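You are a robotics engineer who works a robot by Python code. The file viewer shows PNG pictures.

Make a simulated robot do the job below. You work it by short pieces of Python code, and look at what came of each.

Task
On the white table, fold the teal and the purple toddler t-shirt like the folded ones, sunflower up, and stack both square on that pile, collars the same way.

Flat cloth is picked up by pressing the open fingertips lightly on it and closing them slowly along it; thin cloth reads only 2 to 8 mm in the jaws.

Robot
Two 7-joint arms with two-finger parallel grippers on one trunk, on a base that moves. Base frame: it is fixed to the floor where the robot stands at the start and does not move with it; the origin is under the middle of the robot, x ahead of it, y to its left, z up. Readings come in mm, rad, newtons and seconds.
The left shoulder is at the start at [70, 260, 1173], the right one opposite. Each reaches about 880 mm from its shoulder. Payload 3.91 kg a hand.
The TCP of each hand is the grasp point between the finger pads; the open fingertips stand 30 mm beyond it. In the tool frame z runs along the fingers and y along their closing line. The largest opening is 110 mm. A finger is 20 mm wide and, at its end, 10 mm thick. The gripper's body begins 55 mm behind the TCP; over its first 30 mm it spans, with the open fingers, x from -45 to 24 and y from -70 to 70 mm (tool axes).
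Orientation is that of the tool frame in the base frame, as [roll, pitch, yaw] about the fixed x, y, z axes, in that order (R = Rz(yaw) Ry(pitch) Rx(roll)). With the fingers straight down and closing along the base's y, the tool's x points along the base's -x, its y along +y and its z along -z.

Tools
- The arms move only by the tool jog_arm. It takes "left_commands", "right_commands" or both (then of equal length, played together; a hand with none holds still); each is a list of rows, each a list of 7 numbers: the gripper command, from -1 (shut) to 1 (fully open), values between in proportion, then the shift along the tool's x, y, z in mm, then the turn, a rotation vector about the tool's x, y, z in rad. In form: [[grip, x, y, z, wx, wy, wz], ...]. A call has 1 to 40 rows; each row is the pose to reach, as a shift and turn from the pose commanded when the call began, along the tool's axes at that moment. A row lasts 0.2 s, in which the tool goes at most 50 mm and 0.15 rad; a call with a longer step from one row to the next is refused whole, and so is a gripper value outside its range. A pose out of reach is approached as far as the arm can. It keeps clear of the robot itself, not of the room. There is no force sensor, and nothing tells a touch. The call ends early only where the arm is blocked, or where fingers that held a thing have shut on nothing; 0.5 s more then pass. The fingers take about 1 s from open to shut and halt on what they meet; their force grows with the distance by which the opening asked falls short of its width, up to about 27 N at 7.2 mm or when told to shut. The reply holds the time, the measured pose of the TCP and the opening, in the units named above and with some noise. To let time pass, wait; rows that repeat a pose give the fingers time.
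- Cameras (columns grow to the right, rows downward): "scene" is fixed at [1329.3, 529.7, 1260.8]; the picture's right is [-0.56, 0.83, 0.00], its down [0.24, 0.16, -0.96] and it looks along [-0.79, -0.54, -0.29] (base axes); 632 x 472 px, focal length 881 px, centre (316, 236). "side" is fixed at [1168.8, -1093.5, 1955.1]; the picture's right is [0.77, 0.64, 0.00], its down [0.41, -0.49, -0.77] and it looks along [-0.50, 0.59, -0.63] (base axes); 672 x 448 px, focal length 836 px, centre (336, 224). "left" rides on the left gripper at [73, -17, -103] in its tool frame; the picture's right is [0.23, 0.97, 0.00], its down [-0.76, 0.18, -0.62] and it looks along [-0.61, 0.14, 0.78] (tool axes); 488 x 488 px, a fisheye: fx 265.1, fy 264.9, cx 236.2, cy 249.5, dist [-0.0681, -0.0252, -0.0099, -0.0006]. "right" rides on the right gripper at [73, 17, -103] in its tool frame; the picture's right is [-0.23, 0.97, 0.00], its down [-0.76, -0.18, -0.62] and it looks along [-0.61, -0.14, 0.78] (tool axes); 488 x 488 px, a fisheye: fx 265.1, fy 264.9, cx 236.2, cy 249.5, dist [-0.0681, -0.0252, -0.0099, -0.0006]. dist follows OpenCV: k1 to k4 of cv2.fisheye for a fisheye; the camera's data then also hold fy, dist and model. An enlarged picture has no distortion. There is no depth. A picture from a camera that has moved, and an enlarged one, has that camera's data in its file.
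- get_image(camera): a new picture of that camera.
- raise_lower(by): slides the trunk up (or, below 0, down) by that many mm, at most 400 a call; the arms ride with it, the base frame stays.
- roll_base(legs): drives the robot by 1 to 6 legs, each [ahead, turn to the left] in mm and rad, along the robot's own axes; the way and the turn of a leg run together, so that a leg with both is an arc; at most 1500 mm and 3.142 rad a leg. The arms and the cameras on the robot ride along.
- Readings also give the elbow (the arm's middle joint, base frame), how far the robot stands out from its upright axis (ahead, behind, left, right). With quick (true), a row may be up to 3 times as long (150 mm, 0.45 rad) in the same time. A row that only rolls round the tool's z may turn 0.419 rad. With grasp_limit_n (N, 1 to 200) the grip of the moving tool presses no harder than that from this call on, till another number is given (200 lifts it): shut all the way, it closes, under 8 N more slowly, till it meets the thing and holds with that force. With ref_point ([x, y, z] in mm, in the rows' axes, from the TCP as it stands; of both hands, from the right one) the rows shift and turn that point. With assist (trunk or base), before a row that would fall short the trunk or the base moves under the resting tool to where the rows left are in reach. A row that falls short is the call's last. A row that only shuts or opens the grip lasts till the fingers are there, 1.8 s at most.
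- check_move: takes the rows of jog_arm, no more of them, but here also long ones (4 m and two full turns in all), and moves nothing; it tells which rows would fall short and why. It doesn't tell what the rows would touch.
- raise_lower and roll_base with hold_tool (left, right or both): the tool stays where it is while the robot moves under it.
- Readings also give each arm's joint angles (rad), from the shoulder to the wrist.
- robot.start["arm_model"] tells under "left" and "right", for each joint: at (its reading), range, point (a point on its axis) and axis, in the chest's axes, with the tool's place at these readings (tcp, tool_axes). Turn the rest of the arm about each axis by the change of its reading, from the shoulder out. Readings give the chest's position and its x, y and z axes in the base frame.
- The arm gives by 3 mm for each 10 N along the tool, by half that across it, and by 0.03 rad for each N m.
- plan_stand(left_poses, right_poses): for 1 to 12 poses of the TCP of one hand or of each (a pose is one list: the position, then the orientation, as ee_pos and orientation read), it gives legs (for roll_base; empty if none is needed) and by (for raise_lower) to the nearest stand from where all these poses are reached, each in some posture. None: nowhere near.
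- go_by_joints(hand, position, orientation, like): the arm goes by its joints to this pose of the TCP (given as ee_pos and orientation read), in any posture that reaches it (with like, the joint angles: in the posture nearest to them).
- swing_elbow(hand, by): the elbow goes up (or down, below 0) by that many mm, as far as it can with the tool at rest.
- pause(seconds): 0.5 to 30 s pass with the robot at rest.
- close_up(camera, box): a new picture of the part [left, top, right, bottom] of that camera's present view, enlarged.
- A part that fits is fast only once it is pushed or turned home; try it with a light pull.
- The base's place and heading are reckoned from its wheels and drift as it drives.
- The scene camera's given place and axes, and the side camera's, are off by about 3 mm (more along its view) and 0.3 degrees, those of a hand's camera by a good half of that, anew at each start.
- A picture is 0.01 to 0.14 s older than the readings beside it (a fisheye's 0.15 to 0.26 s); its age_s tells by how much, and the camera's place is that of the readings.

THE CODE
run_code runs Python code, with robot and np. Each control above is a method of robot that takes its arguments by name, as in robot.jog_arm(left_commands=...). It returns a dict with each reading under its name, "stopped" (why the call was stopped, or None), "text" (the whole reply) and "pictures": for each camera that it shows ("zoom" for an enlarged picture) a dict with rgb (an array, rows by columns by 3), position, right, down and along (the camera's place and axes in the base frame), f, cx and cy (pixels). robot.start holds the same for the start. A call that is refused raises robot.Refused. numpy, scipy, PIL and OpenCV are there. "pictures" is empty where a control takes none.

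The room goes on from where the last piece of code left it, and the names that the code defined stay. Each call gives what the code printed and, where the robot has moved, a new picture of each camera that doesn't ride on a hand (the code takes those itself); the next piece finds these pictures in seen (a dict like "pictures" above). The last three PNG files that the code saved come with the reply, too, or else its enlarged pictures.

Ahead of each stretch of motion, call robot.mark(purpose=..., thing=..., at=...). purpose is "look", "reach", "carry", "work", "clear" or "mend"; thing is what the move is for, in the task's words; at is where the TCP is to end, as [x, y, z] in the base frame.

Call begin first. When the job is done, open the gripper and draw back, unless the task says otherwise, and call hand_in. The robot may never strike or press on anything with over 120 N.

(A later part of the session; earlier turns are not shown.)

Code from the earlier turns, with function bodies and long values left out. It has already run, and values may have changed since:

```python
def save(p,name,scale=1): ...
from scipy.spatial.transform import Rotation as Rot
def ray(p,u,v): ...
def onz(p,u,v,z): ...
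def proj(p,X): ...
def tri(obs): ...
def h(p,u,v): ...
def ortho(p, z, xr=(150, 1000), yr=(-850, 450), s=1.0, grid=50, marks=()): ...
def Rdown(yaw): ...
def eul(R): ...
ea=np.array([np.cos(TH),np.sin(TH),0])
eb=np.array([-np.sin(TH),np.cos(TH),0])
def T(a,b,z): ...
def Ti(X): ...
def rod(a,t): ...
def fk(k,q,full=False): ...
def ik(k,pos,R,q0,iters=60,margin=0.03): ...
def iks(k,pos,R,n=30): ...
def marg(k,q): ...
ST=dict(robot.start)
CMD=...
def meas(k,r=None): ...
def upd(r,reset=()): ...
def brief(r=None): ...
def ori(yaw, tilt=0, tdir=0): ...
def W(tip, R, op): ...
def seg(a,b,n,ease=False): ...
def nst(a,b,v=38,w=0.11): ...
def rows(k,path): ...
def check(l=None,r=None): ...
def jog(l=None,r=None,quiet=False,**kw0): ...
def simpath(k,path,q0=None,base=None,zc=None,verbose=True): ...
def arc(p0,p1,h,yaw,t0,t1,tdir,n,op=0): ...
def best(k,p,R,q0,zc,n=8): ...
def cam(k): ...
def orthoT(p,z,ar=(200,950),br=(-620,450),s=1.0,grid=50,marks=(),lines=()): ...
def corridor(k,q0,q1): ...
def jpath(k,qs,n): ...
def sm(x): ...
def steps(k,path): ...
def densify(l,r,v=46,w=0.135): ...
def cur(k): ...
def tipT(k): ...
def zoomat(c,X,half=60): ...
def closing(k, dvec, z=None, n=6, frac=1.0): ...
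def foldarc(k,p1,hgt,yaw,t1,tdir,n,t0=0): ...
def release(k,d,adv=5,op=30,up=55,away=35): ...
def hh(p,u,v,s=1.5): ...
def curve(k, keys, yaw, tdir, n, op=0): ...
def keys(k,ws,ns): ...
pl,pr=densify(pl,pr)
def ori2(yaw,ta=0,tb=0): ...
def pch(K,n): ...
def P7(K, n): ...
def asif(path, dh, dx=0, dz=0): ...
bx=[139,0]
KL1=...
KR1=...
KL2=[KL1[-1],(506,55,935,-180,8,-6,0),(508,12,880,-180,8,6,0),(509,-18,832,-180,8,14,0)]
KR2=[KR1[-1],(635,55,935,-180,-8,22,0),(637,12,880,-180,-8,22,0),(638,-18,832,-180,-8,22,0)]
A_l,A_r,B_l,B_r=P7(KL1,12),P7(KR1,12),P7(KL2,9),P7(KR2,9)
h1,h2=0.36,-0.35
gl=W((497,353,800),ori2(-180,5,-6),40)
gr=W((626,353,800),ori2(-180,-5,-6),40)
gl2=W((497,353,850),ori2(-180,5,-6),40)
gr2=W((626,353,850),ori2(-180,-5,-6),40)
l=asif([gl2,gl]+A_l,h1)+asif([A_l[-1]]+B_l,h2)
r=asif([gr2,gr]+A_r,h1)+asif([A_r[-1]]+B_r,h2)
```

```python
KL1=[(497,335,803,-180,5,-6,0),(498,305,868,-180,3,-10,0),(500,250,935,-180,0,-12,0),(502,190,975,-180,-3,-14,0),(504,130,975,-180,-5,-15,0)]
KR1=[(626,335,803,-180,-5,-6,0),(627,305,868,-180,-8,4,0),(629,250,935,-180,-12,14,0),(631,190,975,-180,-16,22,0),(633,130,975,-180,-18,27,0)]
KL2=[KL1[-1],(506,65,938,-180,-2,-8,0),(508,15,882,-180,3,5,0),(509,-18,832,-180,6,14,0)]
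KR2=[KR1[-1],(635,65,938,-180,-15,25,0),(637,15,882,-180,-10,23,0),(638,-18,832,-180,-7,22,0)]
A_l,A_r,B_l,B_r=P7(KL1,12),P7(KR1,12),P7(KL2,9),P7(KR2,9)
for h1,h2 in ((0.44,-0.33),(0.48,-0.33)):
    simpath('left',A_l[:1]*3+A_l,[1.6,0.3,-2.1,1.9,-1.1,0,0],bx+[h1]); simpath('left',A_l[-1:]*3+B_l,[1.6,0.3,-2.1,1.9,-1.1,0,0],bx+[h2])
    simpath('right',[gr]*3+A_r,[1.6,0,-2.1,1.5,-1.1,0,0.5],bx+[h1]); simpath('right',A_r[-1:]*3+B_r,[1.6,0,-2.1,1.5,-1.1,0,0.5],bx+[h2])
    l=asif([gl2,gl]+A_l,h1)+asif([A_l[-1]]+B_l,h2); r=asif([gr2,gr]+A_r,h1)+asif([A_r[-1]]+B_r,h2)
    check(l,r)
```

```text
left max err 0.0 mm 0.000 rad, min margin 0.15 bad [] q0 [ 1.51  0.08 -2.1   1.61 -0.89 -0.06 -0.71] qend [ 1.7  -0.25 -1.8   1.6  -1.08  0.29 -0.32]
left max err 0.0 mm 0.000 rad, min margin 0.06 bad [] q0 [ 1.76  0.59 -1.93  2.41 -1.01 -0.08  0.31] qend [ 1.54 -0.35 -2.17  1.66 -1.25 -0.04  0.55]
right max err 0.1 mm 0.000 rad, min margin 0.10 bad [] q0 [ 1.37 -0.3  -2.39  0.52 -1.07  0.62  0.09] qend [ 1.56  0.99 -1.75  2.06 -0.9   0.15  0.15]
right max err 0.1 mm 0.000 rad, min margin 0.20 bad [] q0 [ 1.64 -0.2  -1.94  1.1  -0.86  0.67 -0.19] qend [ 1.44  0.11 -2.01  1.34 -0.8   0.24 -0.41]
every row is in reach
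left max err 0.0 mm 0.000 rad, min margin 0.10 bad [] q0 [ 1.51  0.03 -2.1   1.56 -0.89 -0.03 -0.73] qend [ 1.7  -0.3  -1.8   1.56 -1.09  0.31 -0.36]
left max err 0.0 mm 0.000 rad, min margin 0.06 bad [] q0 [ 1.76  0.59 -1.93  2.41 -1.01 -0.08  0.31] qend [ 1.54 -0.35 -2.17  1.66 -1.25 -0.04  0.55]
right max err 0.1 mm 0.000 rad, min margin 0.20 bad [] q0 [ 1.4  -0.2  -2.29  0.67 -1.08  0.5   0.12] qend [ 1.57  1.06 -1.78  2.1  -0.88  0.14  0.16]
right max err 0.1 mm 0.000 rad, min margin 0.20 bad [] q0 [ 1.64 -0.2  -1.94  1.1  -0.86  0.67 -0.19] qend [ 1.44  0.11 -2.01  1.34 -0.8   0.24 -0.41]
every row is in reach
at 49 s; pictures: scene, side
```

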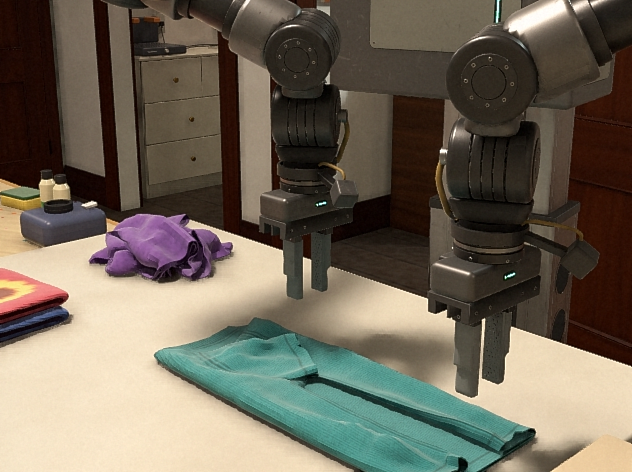

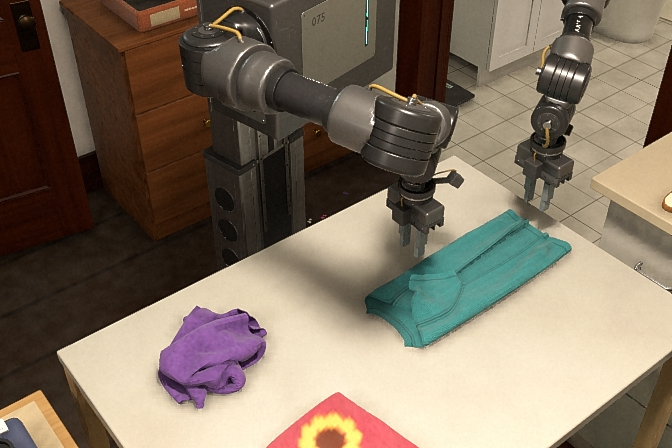

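```python
robot.mark(purpose='reach',thing='teal t-shirt',at=[float(x) for x in gr[0]])
r=robot.roll_base(legs=[[0,0.46]],hold_tool='left'); upd(r,('left','right')); brief()
def yawof(k):
    x=-CMD[k][1][:,0]; return np.degrees(np.arctan2(x@eb,x@ea))
tl=tipT('left'); tr=tipT('right'); yl=yawof('left'); yr=yawof('right'); print(yl,yr)
pl=P7([(*tl,yl,0,0,31),(520,352,872,-135,3,-3,36),(497,353,850,-180,5,-6,40)],18)
pr=P7([(*tr,yr,0,0,31),(595,262,876,-125,-3,-2,36),(626,353,850,-180,-5,-6,40)],18)
pl,pr=densify(pl,pr)
if 'every row' in check(pl,pr):
    jog(pl,pr)
    L5=cam('left');R5=cam('right')
    orthoT(L5,806,(420,720),(230,440),2.5,grid=25).save('o1.png'); orthoT(R5,806,(420,720),(230,440),2.5,grid=25).save('o2.png')
```

```text
t=53.4 stopped=None
 left tip(T)=[557.3 345.3 879.3] err=[0. 0. 0.] open=31.0 q=[ 1.6  -0.11 -2.06  1.3  -1.1   0.15  0.78]
 right tip(T)=[454.2 206.  879.5] err=[0. 0. 0.] open=30.3 q=[ 1.61  0.03 -2.06  2.08 -1.12 -0.19 -0.94]
 base [140.5, 0.6, 0.452] chest [139.8, -0.9, 1279.1]
-90.07773986220803 -64.00816018375559
every row is in reach
t=57.4 stopped=None
 left tip(T)=[496.9 353.4 849.5] err=[ 0.1  0.5 -0.5] open=40.0 q=[ 1.63  0.07 -2.21  1.65 -0.79  0.   -0.67]
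 right tip(T)=[625.8 353.5 850. ] err=[-0.1  0.5 -0. ] open=39.3 q=[ 1.44 -0.2  -2.05  0.63 -1.3   0.36 -0.03]
 base [140.5, 0.6, 0.452] chest [139.4, 0.1, 1279.5]
at 57 s; pictures: scene, side, o1.png, o2.png
```

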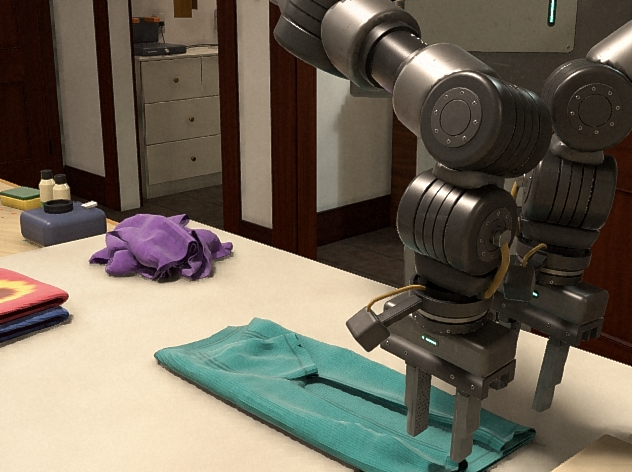

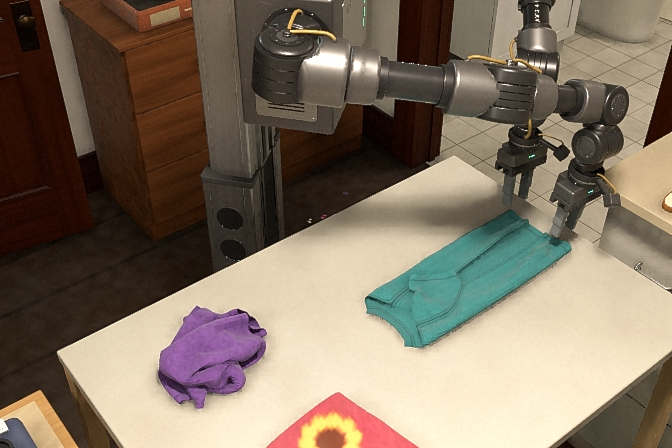

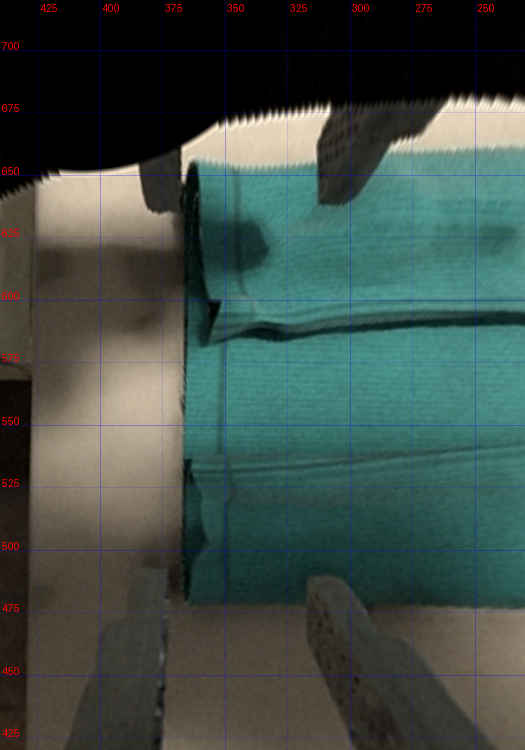

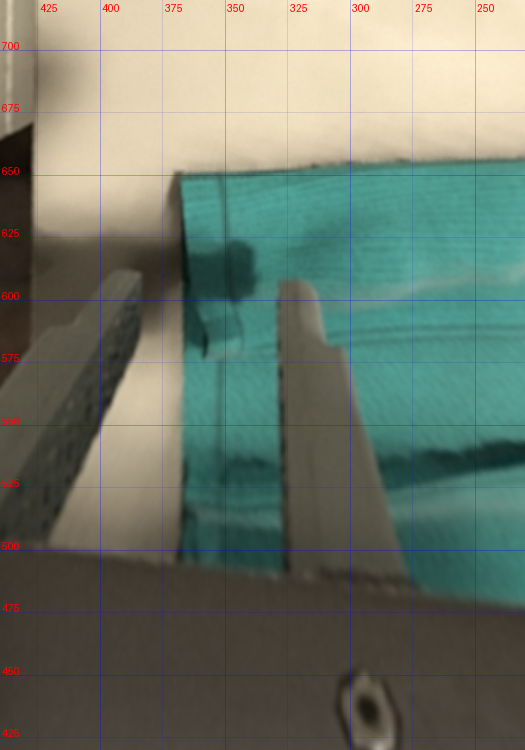

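```python
Rl=ori2(-180,5,-6); Rr=ori2(-180,-5,-6)
pl=keys('left',[W((501,351,815),Rl,40),W((501,351,802),Rl,40),W((501,351,802),Rl,40)],[2,2,1])
pr=keys('right',[W((628,351,815),Rr,40),W((628,351,802),Rr,40),W((628,351,802),Rr,40)],[2,2,1])
if 'every row' in check(pl,pr):
    jog(pl,pr)
    jog(closing('left',(0,-1),801.5,5),closing('right',(0,-1),801.5,5))
    z=robot.close_up(camera='scene',box=[400,360,560,472])['pictures']['zoom']; save(z,'z1.png',1.5)
    save(cam('left'),'l.png',1.6); save(cam('right'),'r.png',1.6)
```

```text
every row is in reach
t=58.5 stopped=None
 left tip(T)=[500.7 351.4 803.8] err=[-0.2  0.5  1.8] open=40.0 q=[ 1.5   0.06 -2.19  1.54 -0.81 -0.04 -0.76]
 right tip(T)=[627.9 351.1 804.2] err=[-0.2  0.1  2.2] open=39.1 q=[ 1.35 -0.28 -2.23  0.46 -1.19  0.5  -0.05]
 base [140.5, 0.6, 0.45] chest [139.0, -0.4, 1279.0]
t=60.0 stopped=None
 left tip(T)=[501.3 334.2 803.9] err=[0.5 1.1 2.4] open=7.9 q=[ 1.5   0.03 -2.18  1.54 -0.83 -0.06 -0.72]
 right tip(T)=[627.3 334.8 804.1] err=[-0.4  1.8  2.6] open=7.3 q=[ 1.37 -0.16 -2.07  0.67 -1.22  0.3  -0.01]
 base [140.5, 0.6, 0.452] chest [138.6, -0.4, 1278.8]
at 60 s; pictures: scene, side, z1.png, l.png, r.png
```

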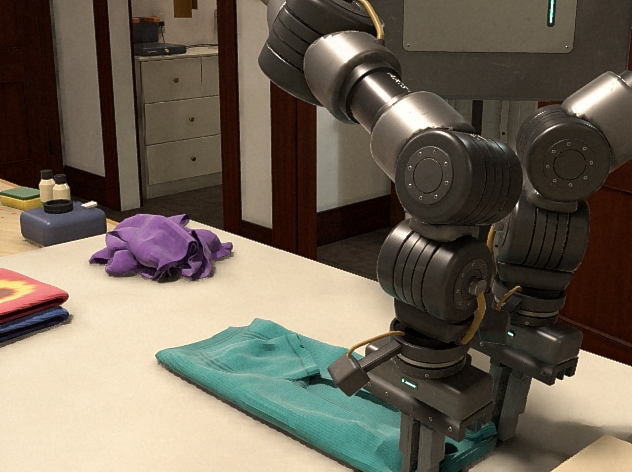

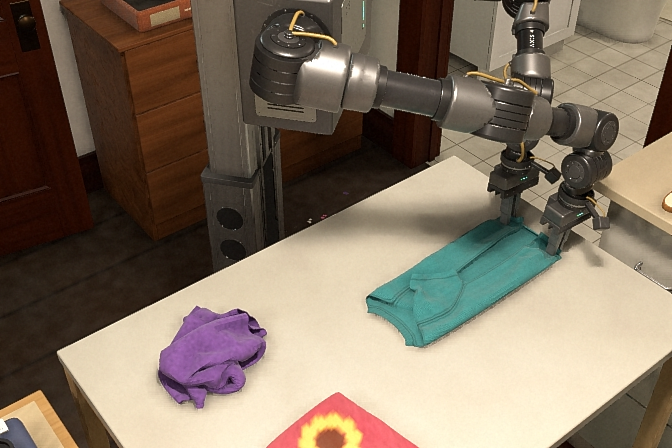

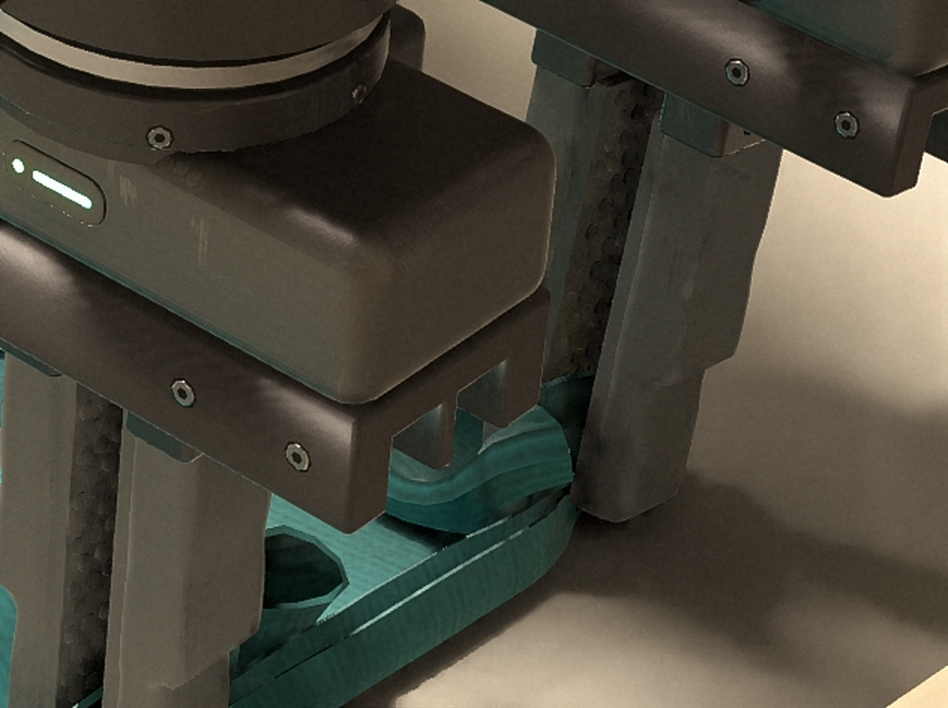

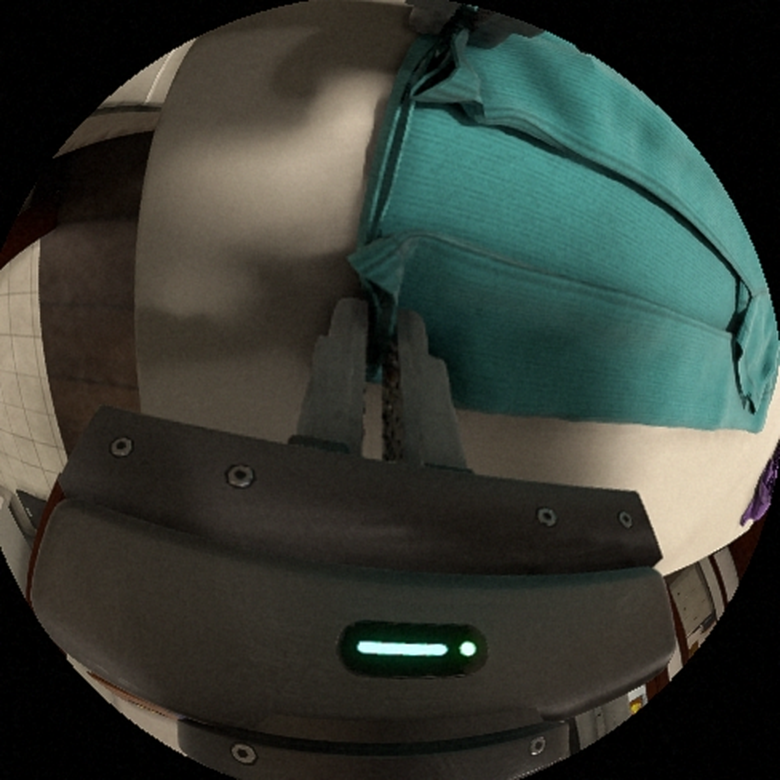

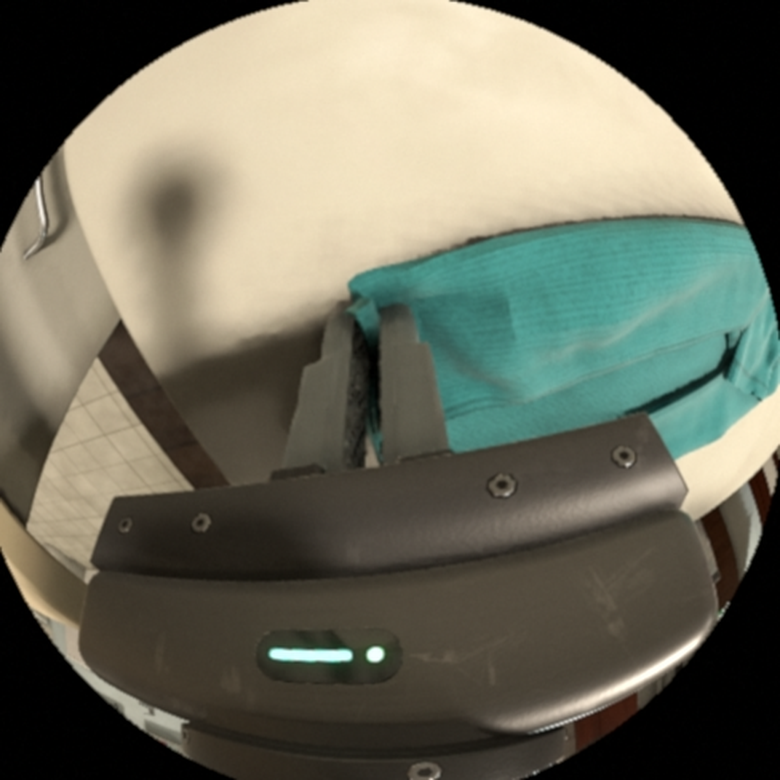

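```python
KL1=[(501,333,803,-180,5,-6,0),(501,303,866,-180,3,-10,0),(502,250,932,-180,0,-12,0),(503,190,970,-180,-3,-14,0),(505,130,972,-180,-5,-15,0)]
KR1=[(628,333,803,-180,-5,-6,0),(628,303,866,-180,-8,4,0),(630,250,932,-180,-12,14,0),(631,190,970,-180,-16,22,0),(633,130,972,-180,-18,27,0)]
pl,pr=densify(P7(KL1,14),P7(KR1,14))
if 'every row' in check(pl,pr):
    robot.mark(purpose='work',thing='teal t-shirt',at=[float(x) for x in W((638,-18,832),ori(0),0)[0]])
    jog(pl,pr)
    save(cam('scene'),'s1.png',1.3)
    r=robot.roll_base(legs=[[0,-0.79]],hold_tool='both'); print(r['stopped']); upd(r); brief(); upd(r,('left','right'))
```

```text
every row is in reach
t=64.0 stopped=None
 left tip(T)=[504.9 130.3 971.8] err=[-0.1  0.4 -0.2] open=3.9 q=[ 1.72 -0.27 -1.84  1.6  -1.03  0.3  -0.32]
 right tip(T)=[632.8 130.5 972.5] err=[-0.   0.5  0.5] open=3.4 q=[ 1.41  1.02 -1.56  2.06 -0.99  0.12  0.13]
 base [140.5, 0.6, 0.45] chest [139.8, -0.2, 1281.0]
None
t=71.4 stopped=None
 left tip(T)=[504.6 130.8 972.3] err=[-0.3  0.9  0.3] open=3.9 q=[ 1.72  0.6  -1.88  2.42 -1.05 -0.09  0.31]
 right tip(T)=[632.7 131.6 972.6] err=[-0.   1.6  0.6] open=3.4 q=[ 1.56 -0.21 -1.77  1.01 -1.08  0.57 -0.35]
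 base [139.9, -1.1, -0.336] chest [139.7, -0.6, 1278.8]
at 71 s; pictures: scene, side, s1.png
```

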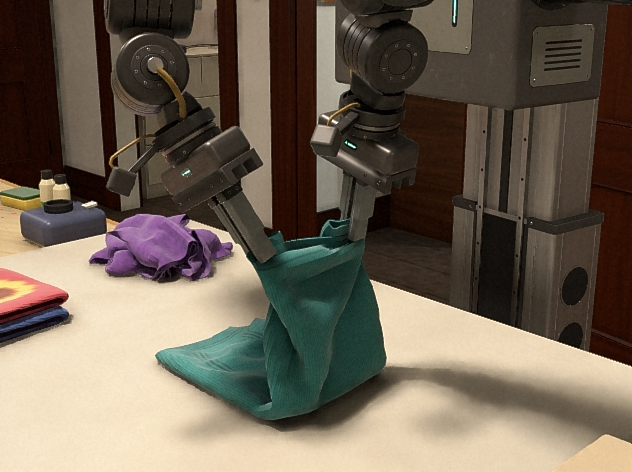

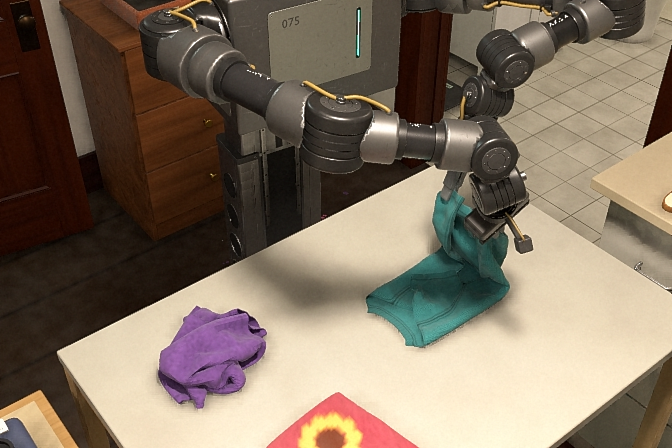

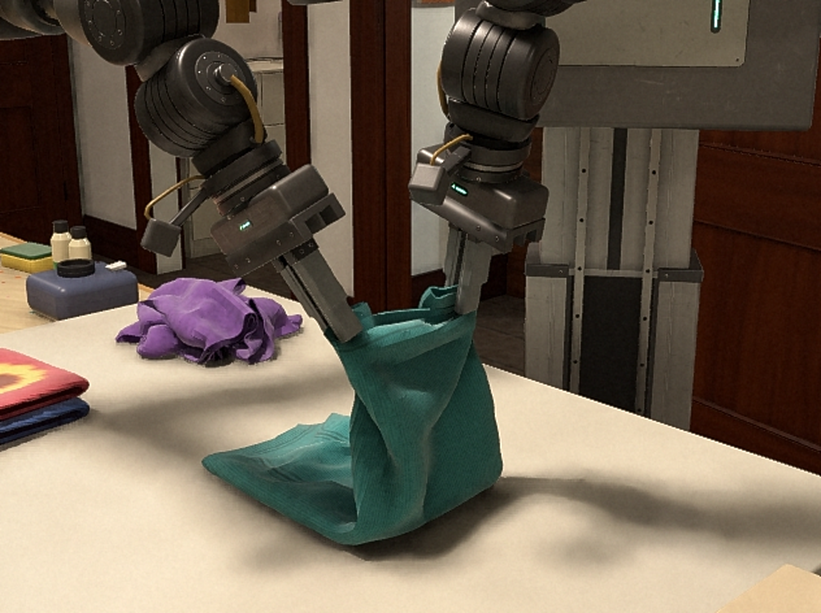

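```python
KL2=[KL1[-1],(505,68,947,-180,-1,-6,0),(507,15,895,-180,3,6,0),(508,-18,838,-180,5,14,0)]
KR2=[KR1[-1],(636,68,947,-180,-12,24,0),(638,15,895,-180,-7,22,0),(639,-18,838,-180,-5,20,0)]
pl,pr=densify(P7(KL2,13),P7(KR2,13))
if 'every row' in check(pl,pr):
    jog(pl,pr)
    z=robot.close_up(camera='scene',box=[130,270,400,460])['pictures']['zoom']; save(z,'z1.png',1.7)
    orthoT(cam('left'),820,(440,720),(-120,200),2.5,grid=25).save('o1.png'); orthoT(cam('right'),820,(440,720),(-120,200),2.5,grid=25).save('o2.png')
```

```text
every row is in reach
t=74.5 stopped=None
 left tip(T)=[507.6 -18.  838.2] err=[-0.4  0.1  0.2] open=3.9 q=[ 1.53 -0.33 -2.14  1.66 -1.27 -0.04  0.55]
 right tip(T)=[639.3 -18.4 838.1] err=[ 0.1 -0.6  0. ] open=3.4 q=[ 1.39  0.12 -1.87  1.35 -0.94  0.12 -0.46]
 base [139.9, -1.1, -0.336] chest [139.4, -1.1, 1280.3]
at 75 s; pictures: scene, side, z1.png, o1.png, o2.png
```

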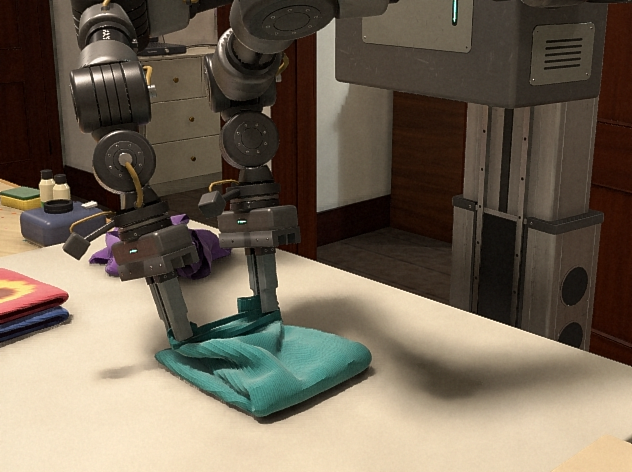

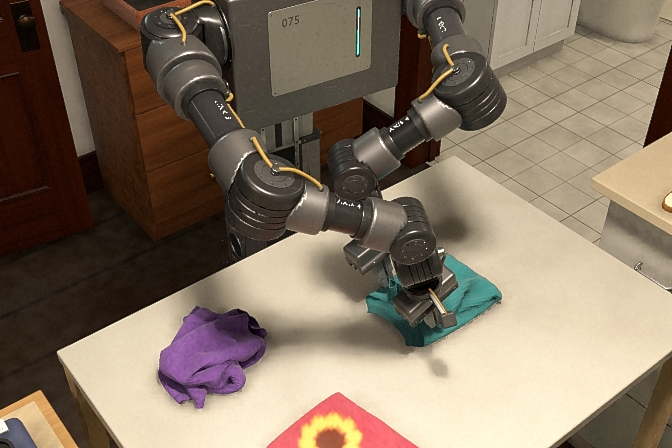

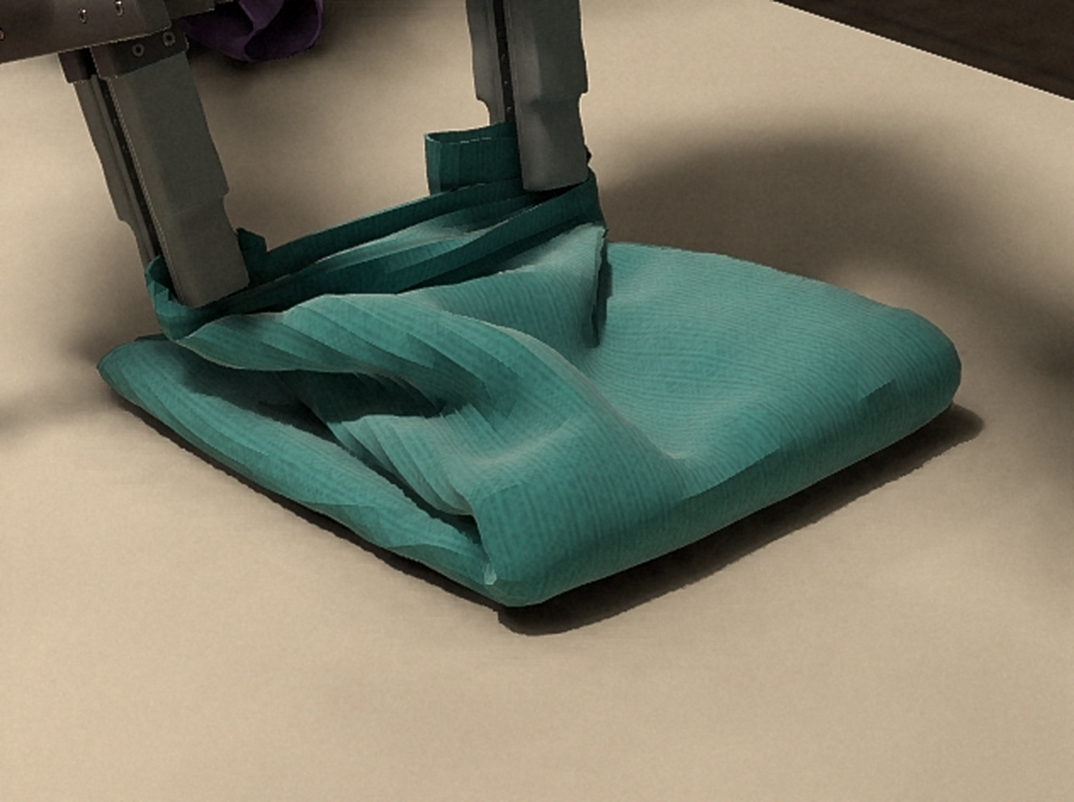

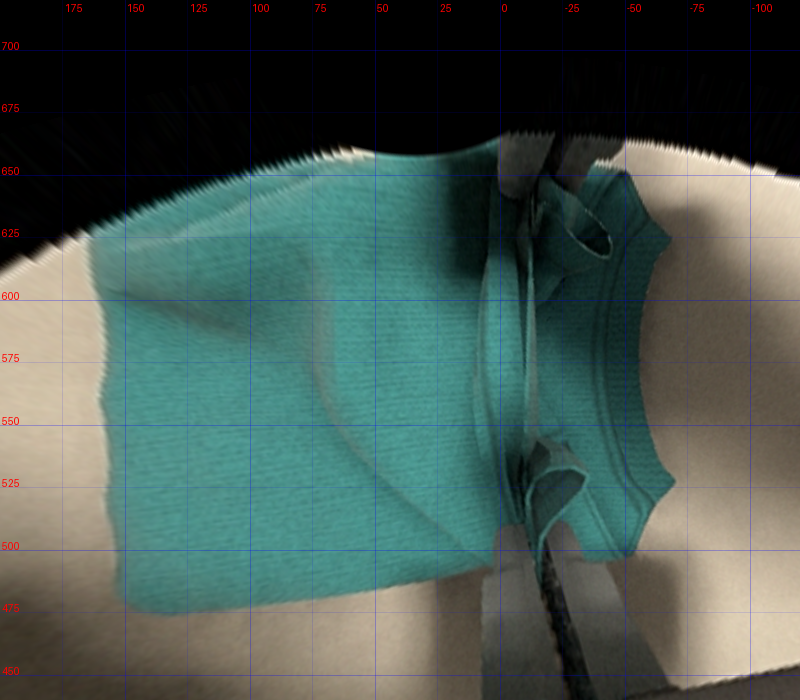

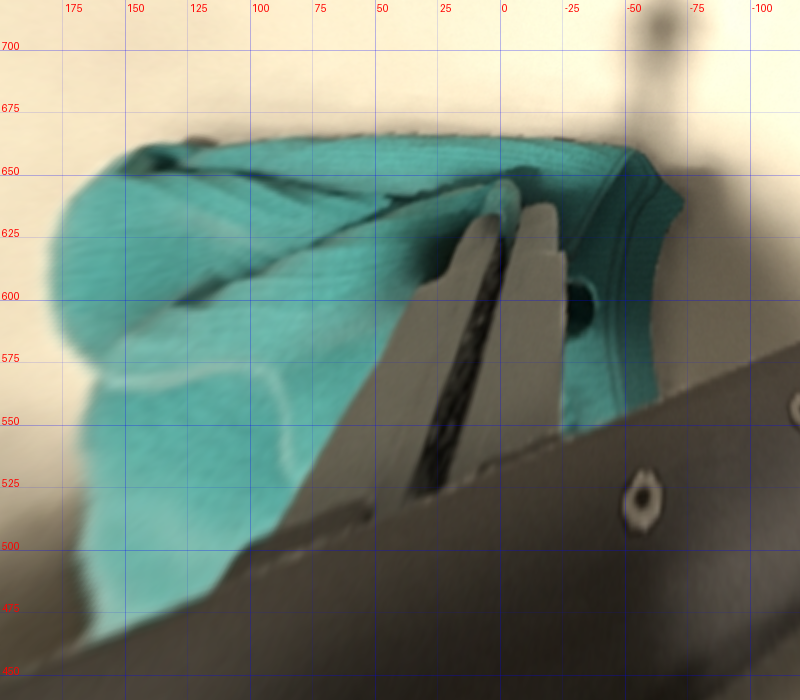

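```python
pl=P7([KL2[-1],(508,-40,840,-180,5,8,0),(508,-58,832,-180,5,2,0)],6); pr=P7([KR2[-1],(641,-40,840,-180,-5,20,0),(642,-60,832,-180,-5,20,0)],6)
if 'every row' in check(pl,pr):
    jog(pl,pr)
    z=robot.close_up(camera='scene',box=[130,270,400,460])['pictures']['zoom']; save(z,'z1.png',1.7)
    orthoT(cam('left'),820,(440,720),(-120,200),2.5,grid=25).save('o1.png'); orthoT(cam('right'),820,(440,720),(-120,200),2.5,grid=25).save('o2.png')
```

```text
every row is in reach
t=76.4 stopped=None
 left tip(T)=[507.9 -57.5 832. ] err=[-0.1  0.5  0. ] open=3.9 q=[ 1.5  -0.25 -2.08  1.71 -1.17 -0.2   0.51]
 right tip(T)=[642.  -60.1 831.8] err=[-0.1 -0.2 -0.3] open=3.4 q=[ 1.39  0.21 -1.88  1.38 -0.93  0.14 -0.52]
 base [139.9, -1.1, -0.336] chest [139.9, -0.7, 1278.5]
at 76 s; pictures: scene, side, z1.png, o1.png, o2.png
```

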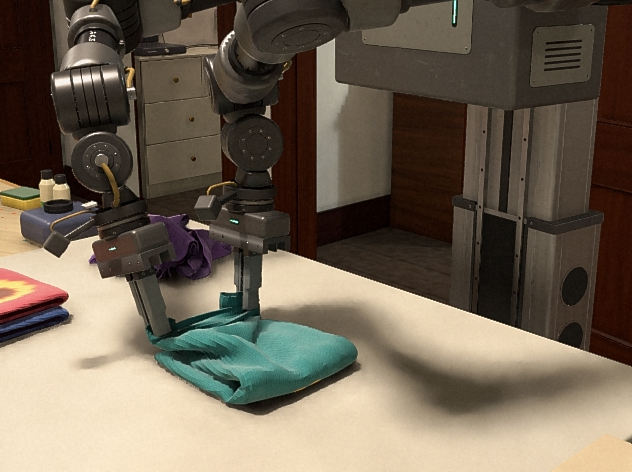

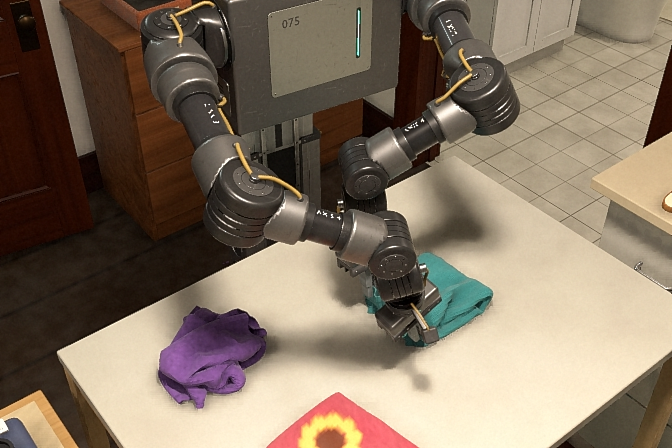

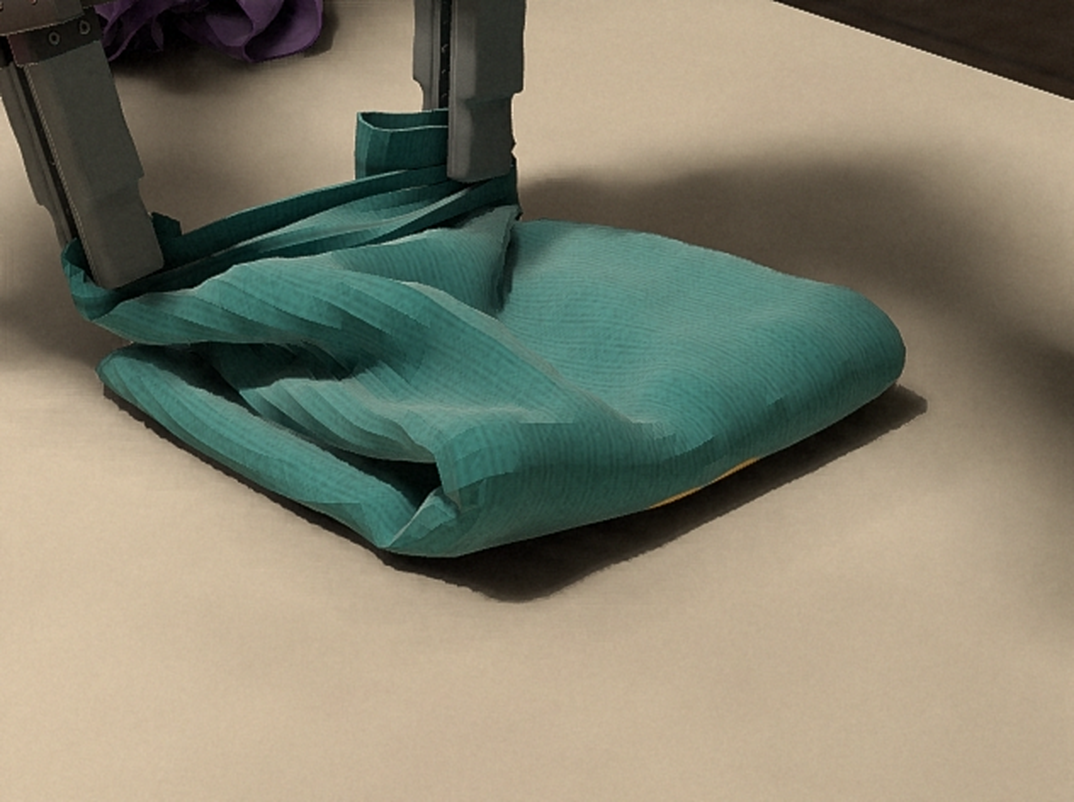

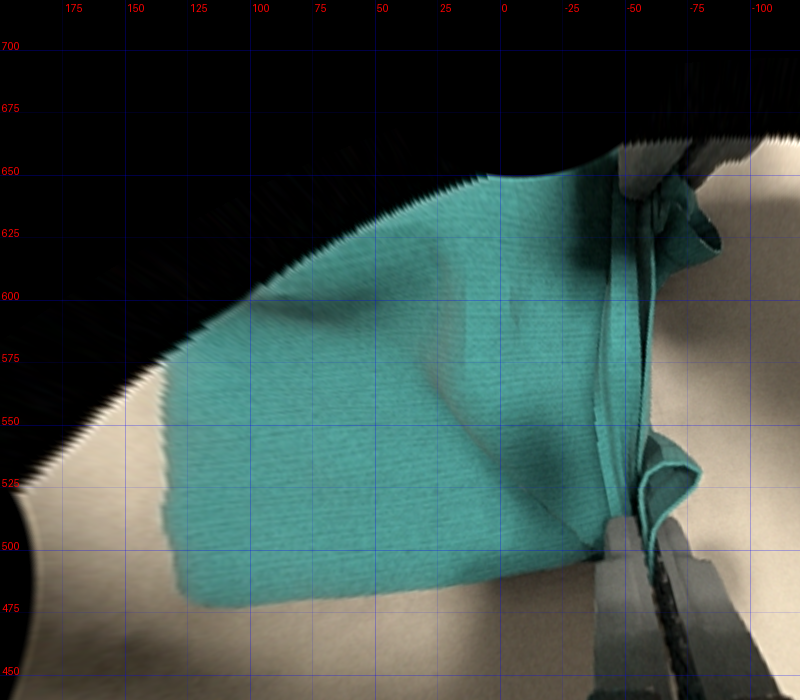

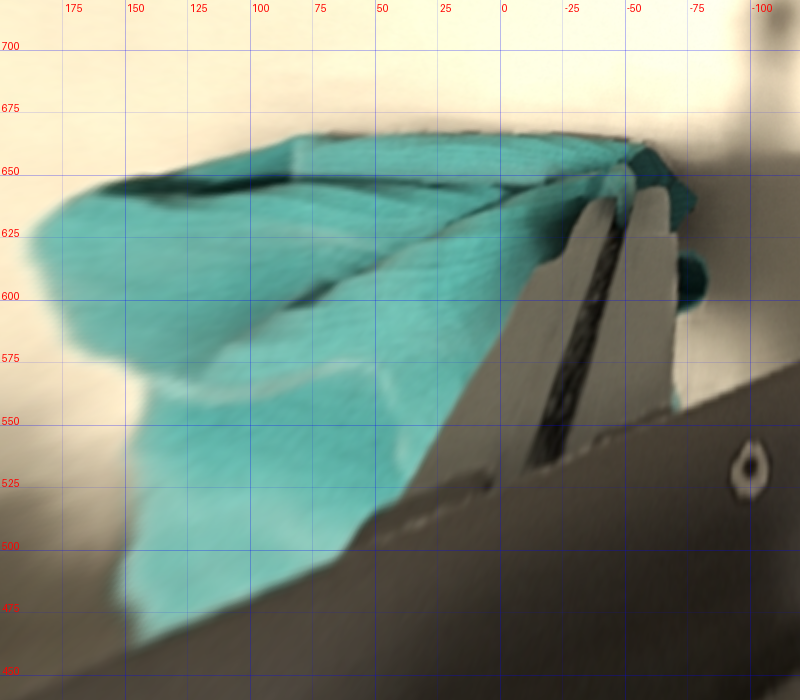

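```python
pl=P7([(508,-58,832,-180,5,2,0),(508,-50,830,-180,5,6,0),(508,-52,831,-180,5,6,28),(508,-56,834,-180,5,4,30),(508,-50,885,-180,4,0,36),(505,20,915,-180,3,-4,50)],14)
pr=P7([(642,-60,832,-180,-5,20,0),(642,-52,830,-180,-5,20,0),(642,-54,834,-180,-5,14,28),(642,-58,836,-180,-5,10,30),(642,-52,885,-180,-6,8,36),(640,20,915,-180,-7,10,50)],14)
pl,pr=densify(pl,pr)
if 'every row' in check(pl,pr):
    robot.mark(purpose='clear',thing='teal t-shirt',at=[float(x) for x in pr[-1][0]])
    jog(pl,pr)
    z=robot.close_up(camera='scene',box=[130,270,400,460])['pictures']['zoom']; save(z,'z1.png',1.7)
    orthoT(cam('left'),820,(440,720),(-120,200),2.5,grid=25).save('o1.png')
    z=robot.close_up(camera='side',box=[350,235,530,355])['pictures']['zoom']; save(z,'z2.png',1.5)
```

```text
every row is in reach
t=80.3 stopped=None
 left tip(T)=[505.   21.7 914.8] err=[ 0.3  1.6 -0.2] open=49.9 q=[ 1.64  0.05 -1.96  2.15 -1.18 -0.22  0.61]
 right tip(T)=[640.2  21.5 914.7] err=[ 0.4  1.4 -0.3] open=50.4 q=[ 1.56 -0.08 -1.86  1.27 -1.17  0.24 -0.31]
 base [139.9, -1.1, -0.336] chest [139.6, -0.3, 1280.3]
at 80 s; pictures: scene, side, z1.png, o1.png, z2.png
```

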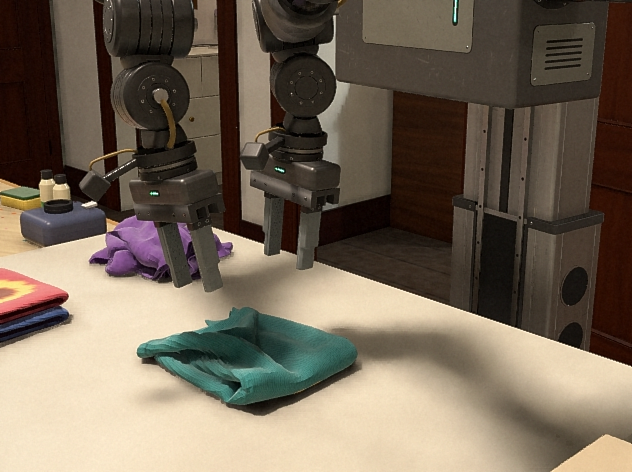

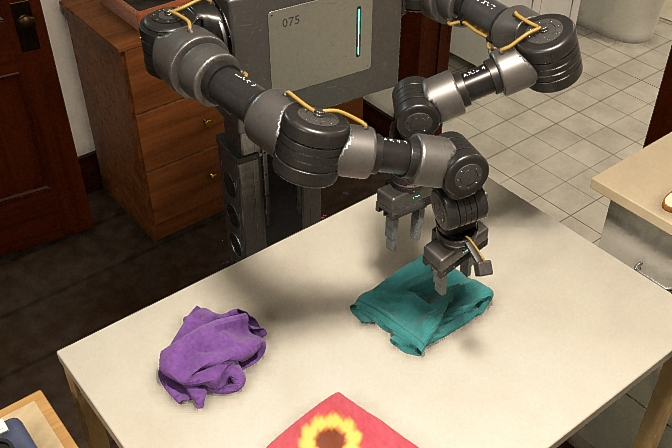

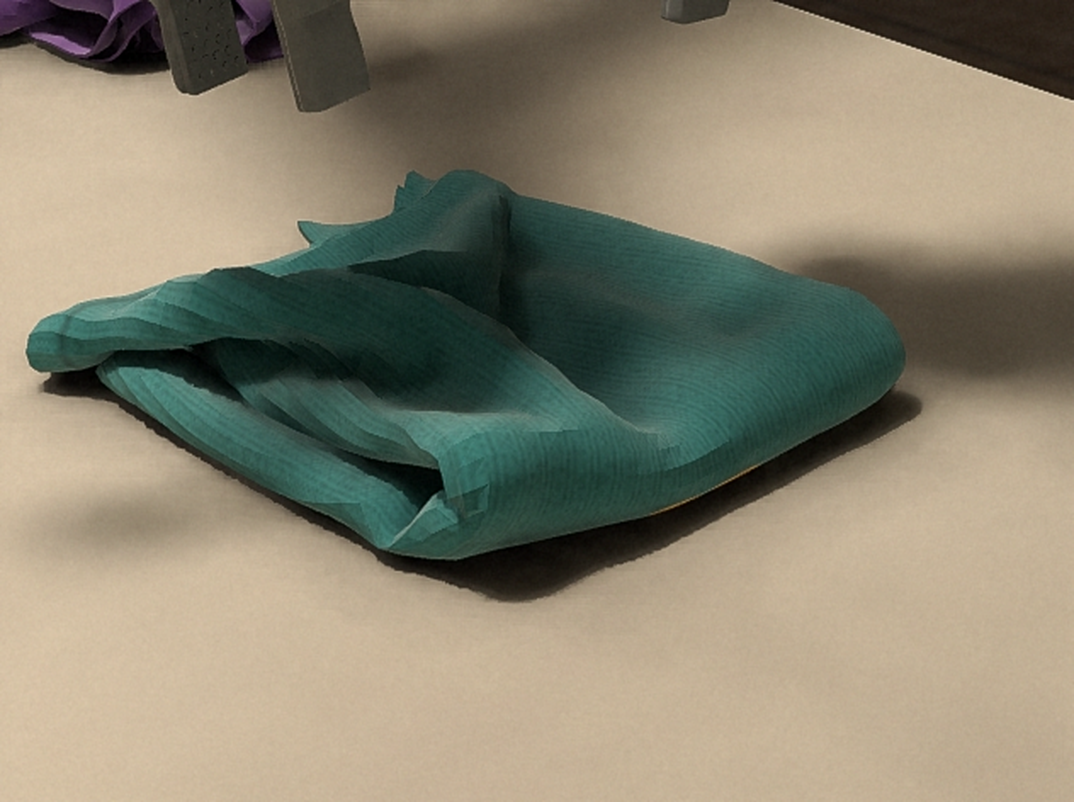

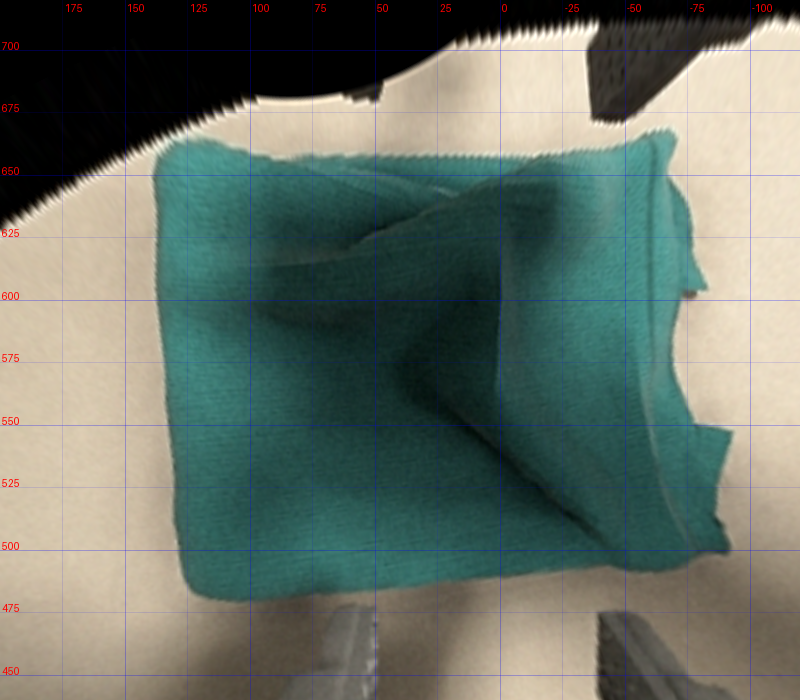

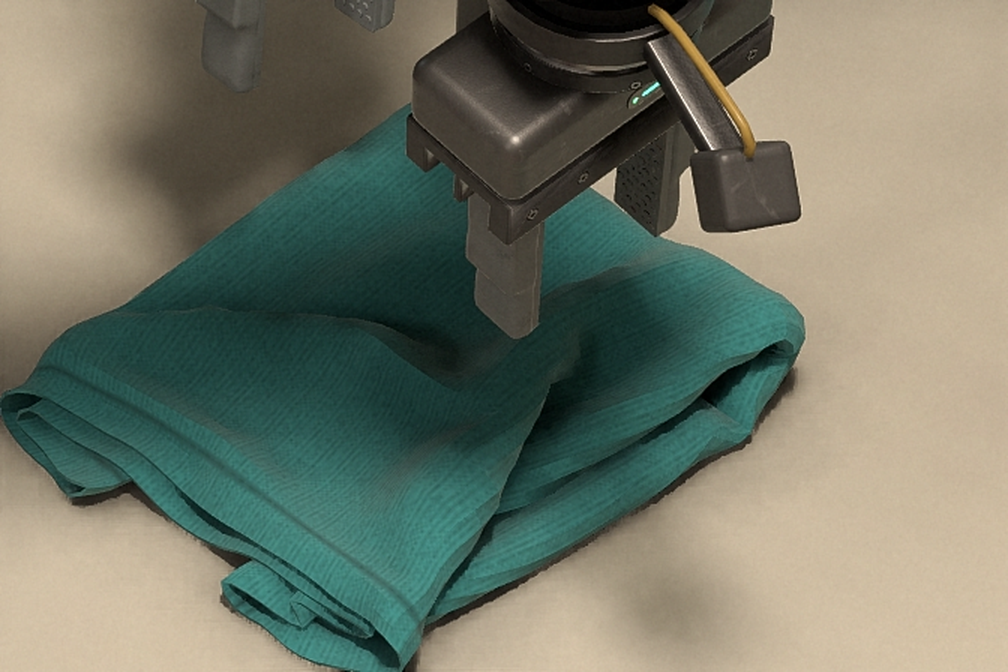

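```python
za=robot.close_up(camera='scene',box=[430,150,632,300])['pictures']['zoom']; save(za,'z1.png',1.5)
zb=robot.close_up(camera='side',box=[180,100,380,280])['pictures']['zoom']; save(zb,'z2.png',1.5)
save(cam('right'),'r.png',1.8)
```

```text
at 80 s; pictures: z1.png, z2.png, r.png
```

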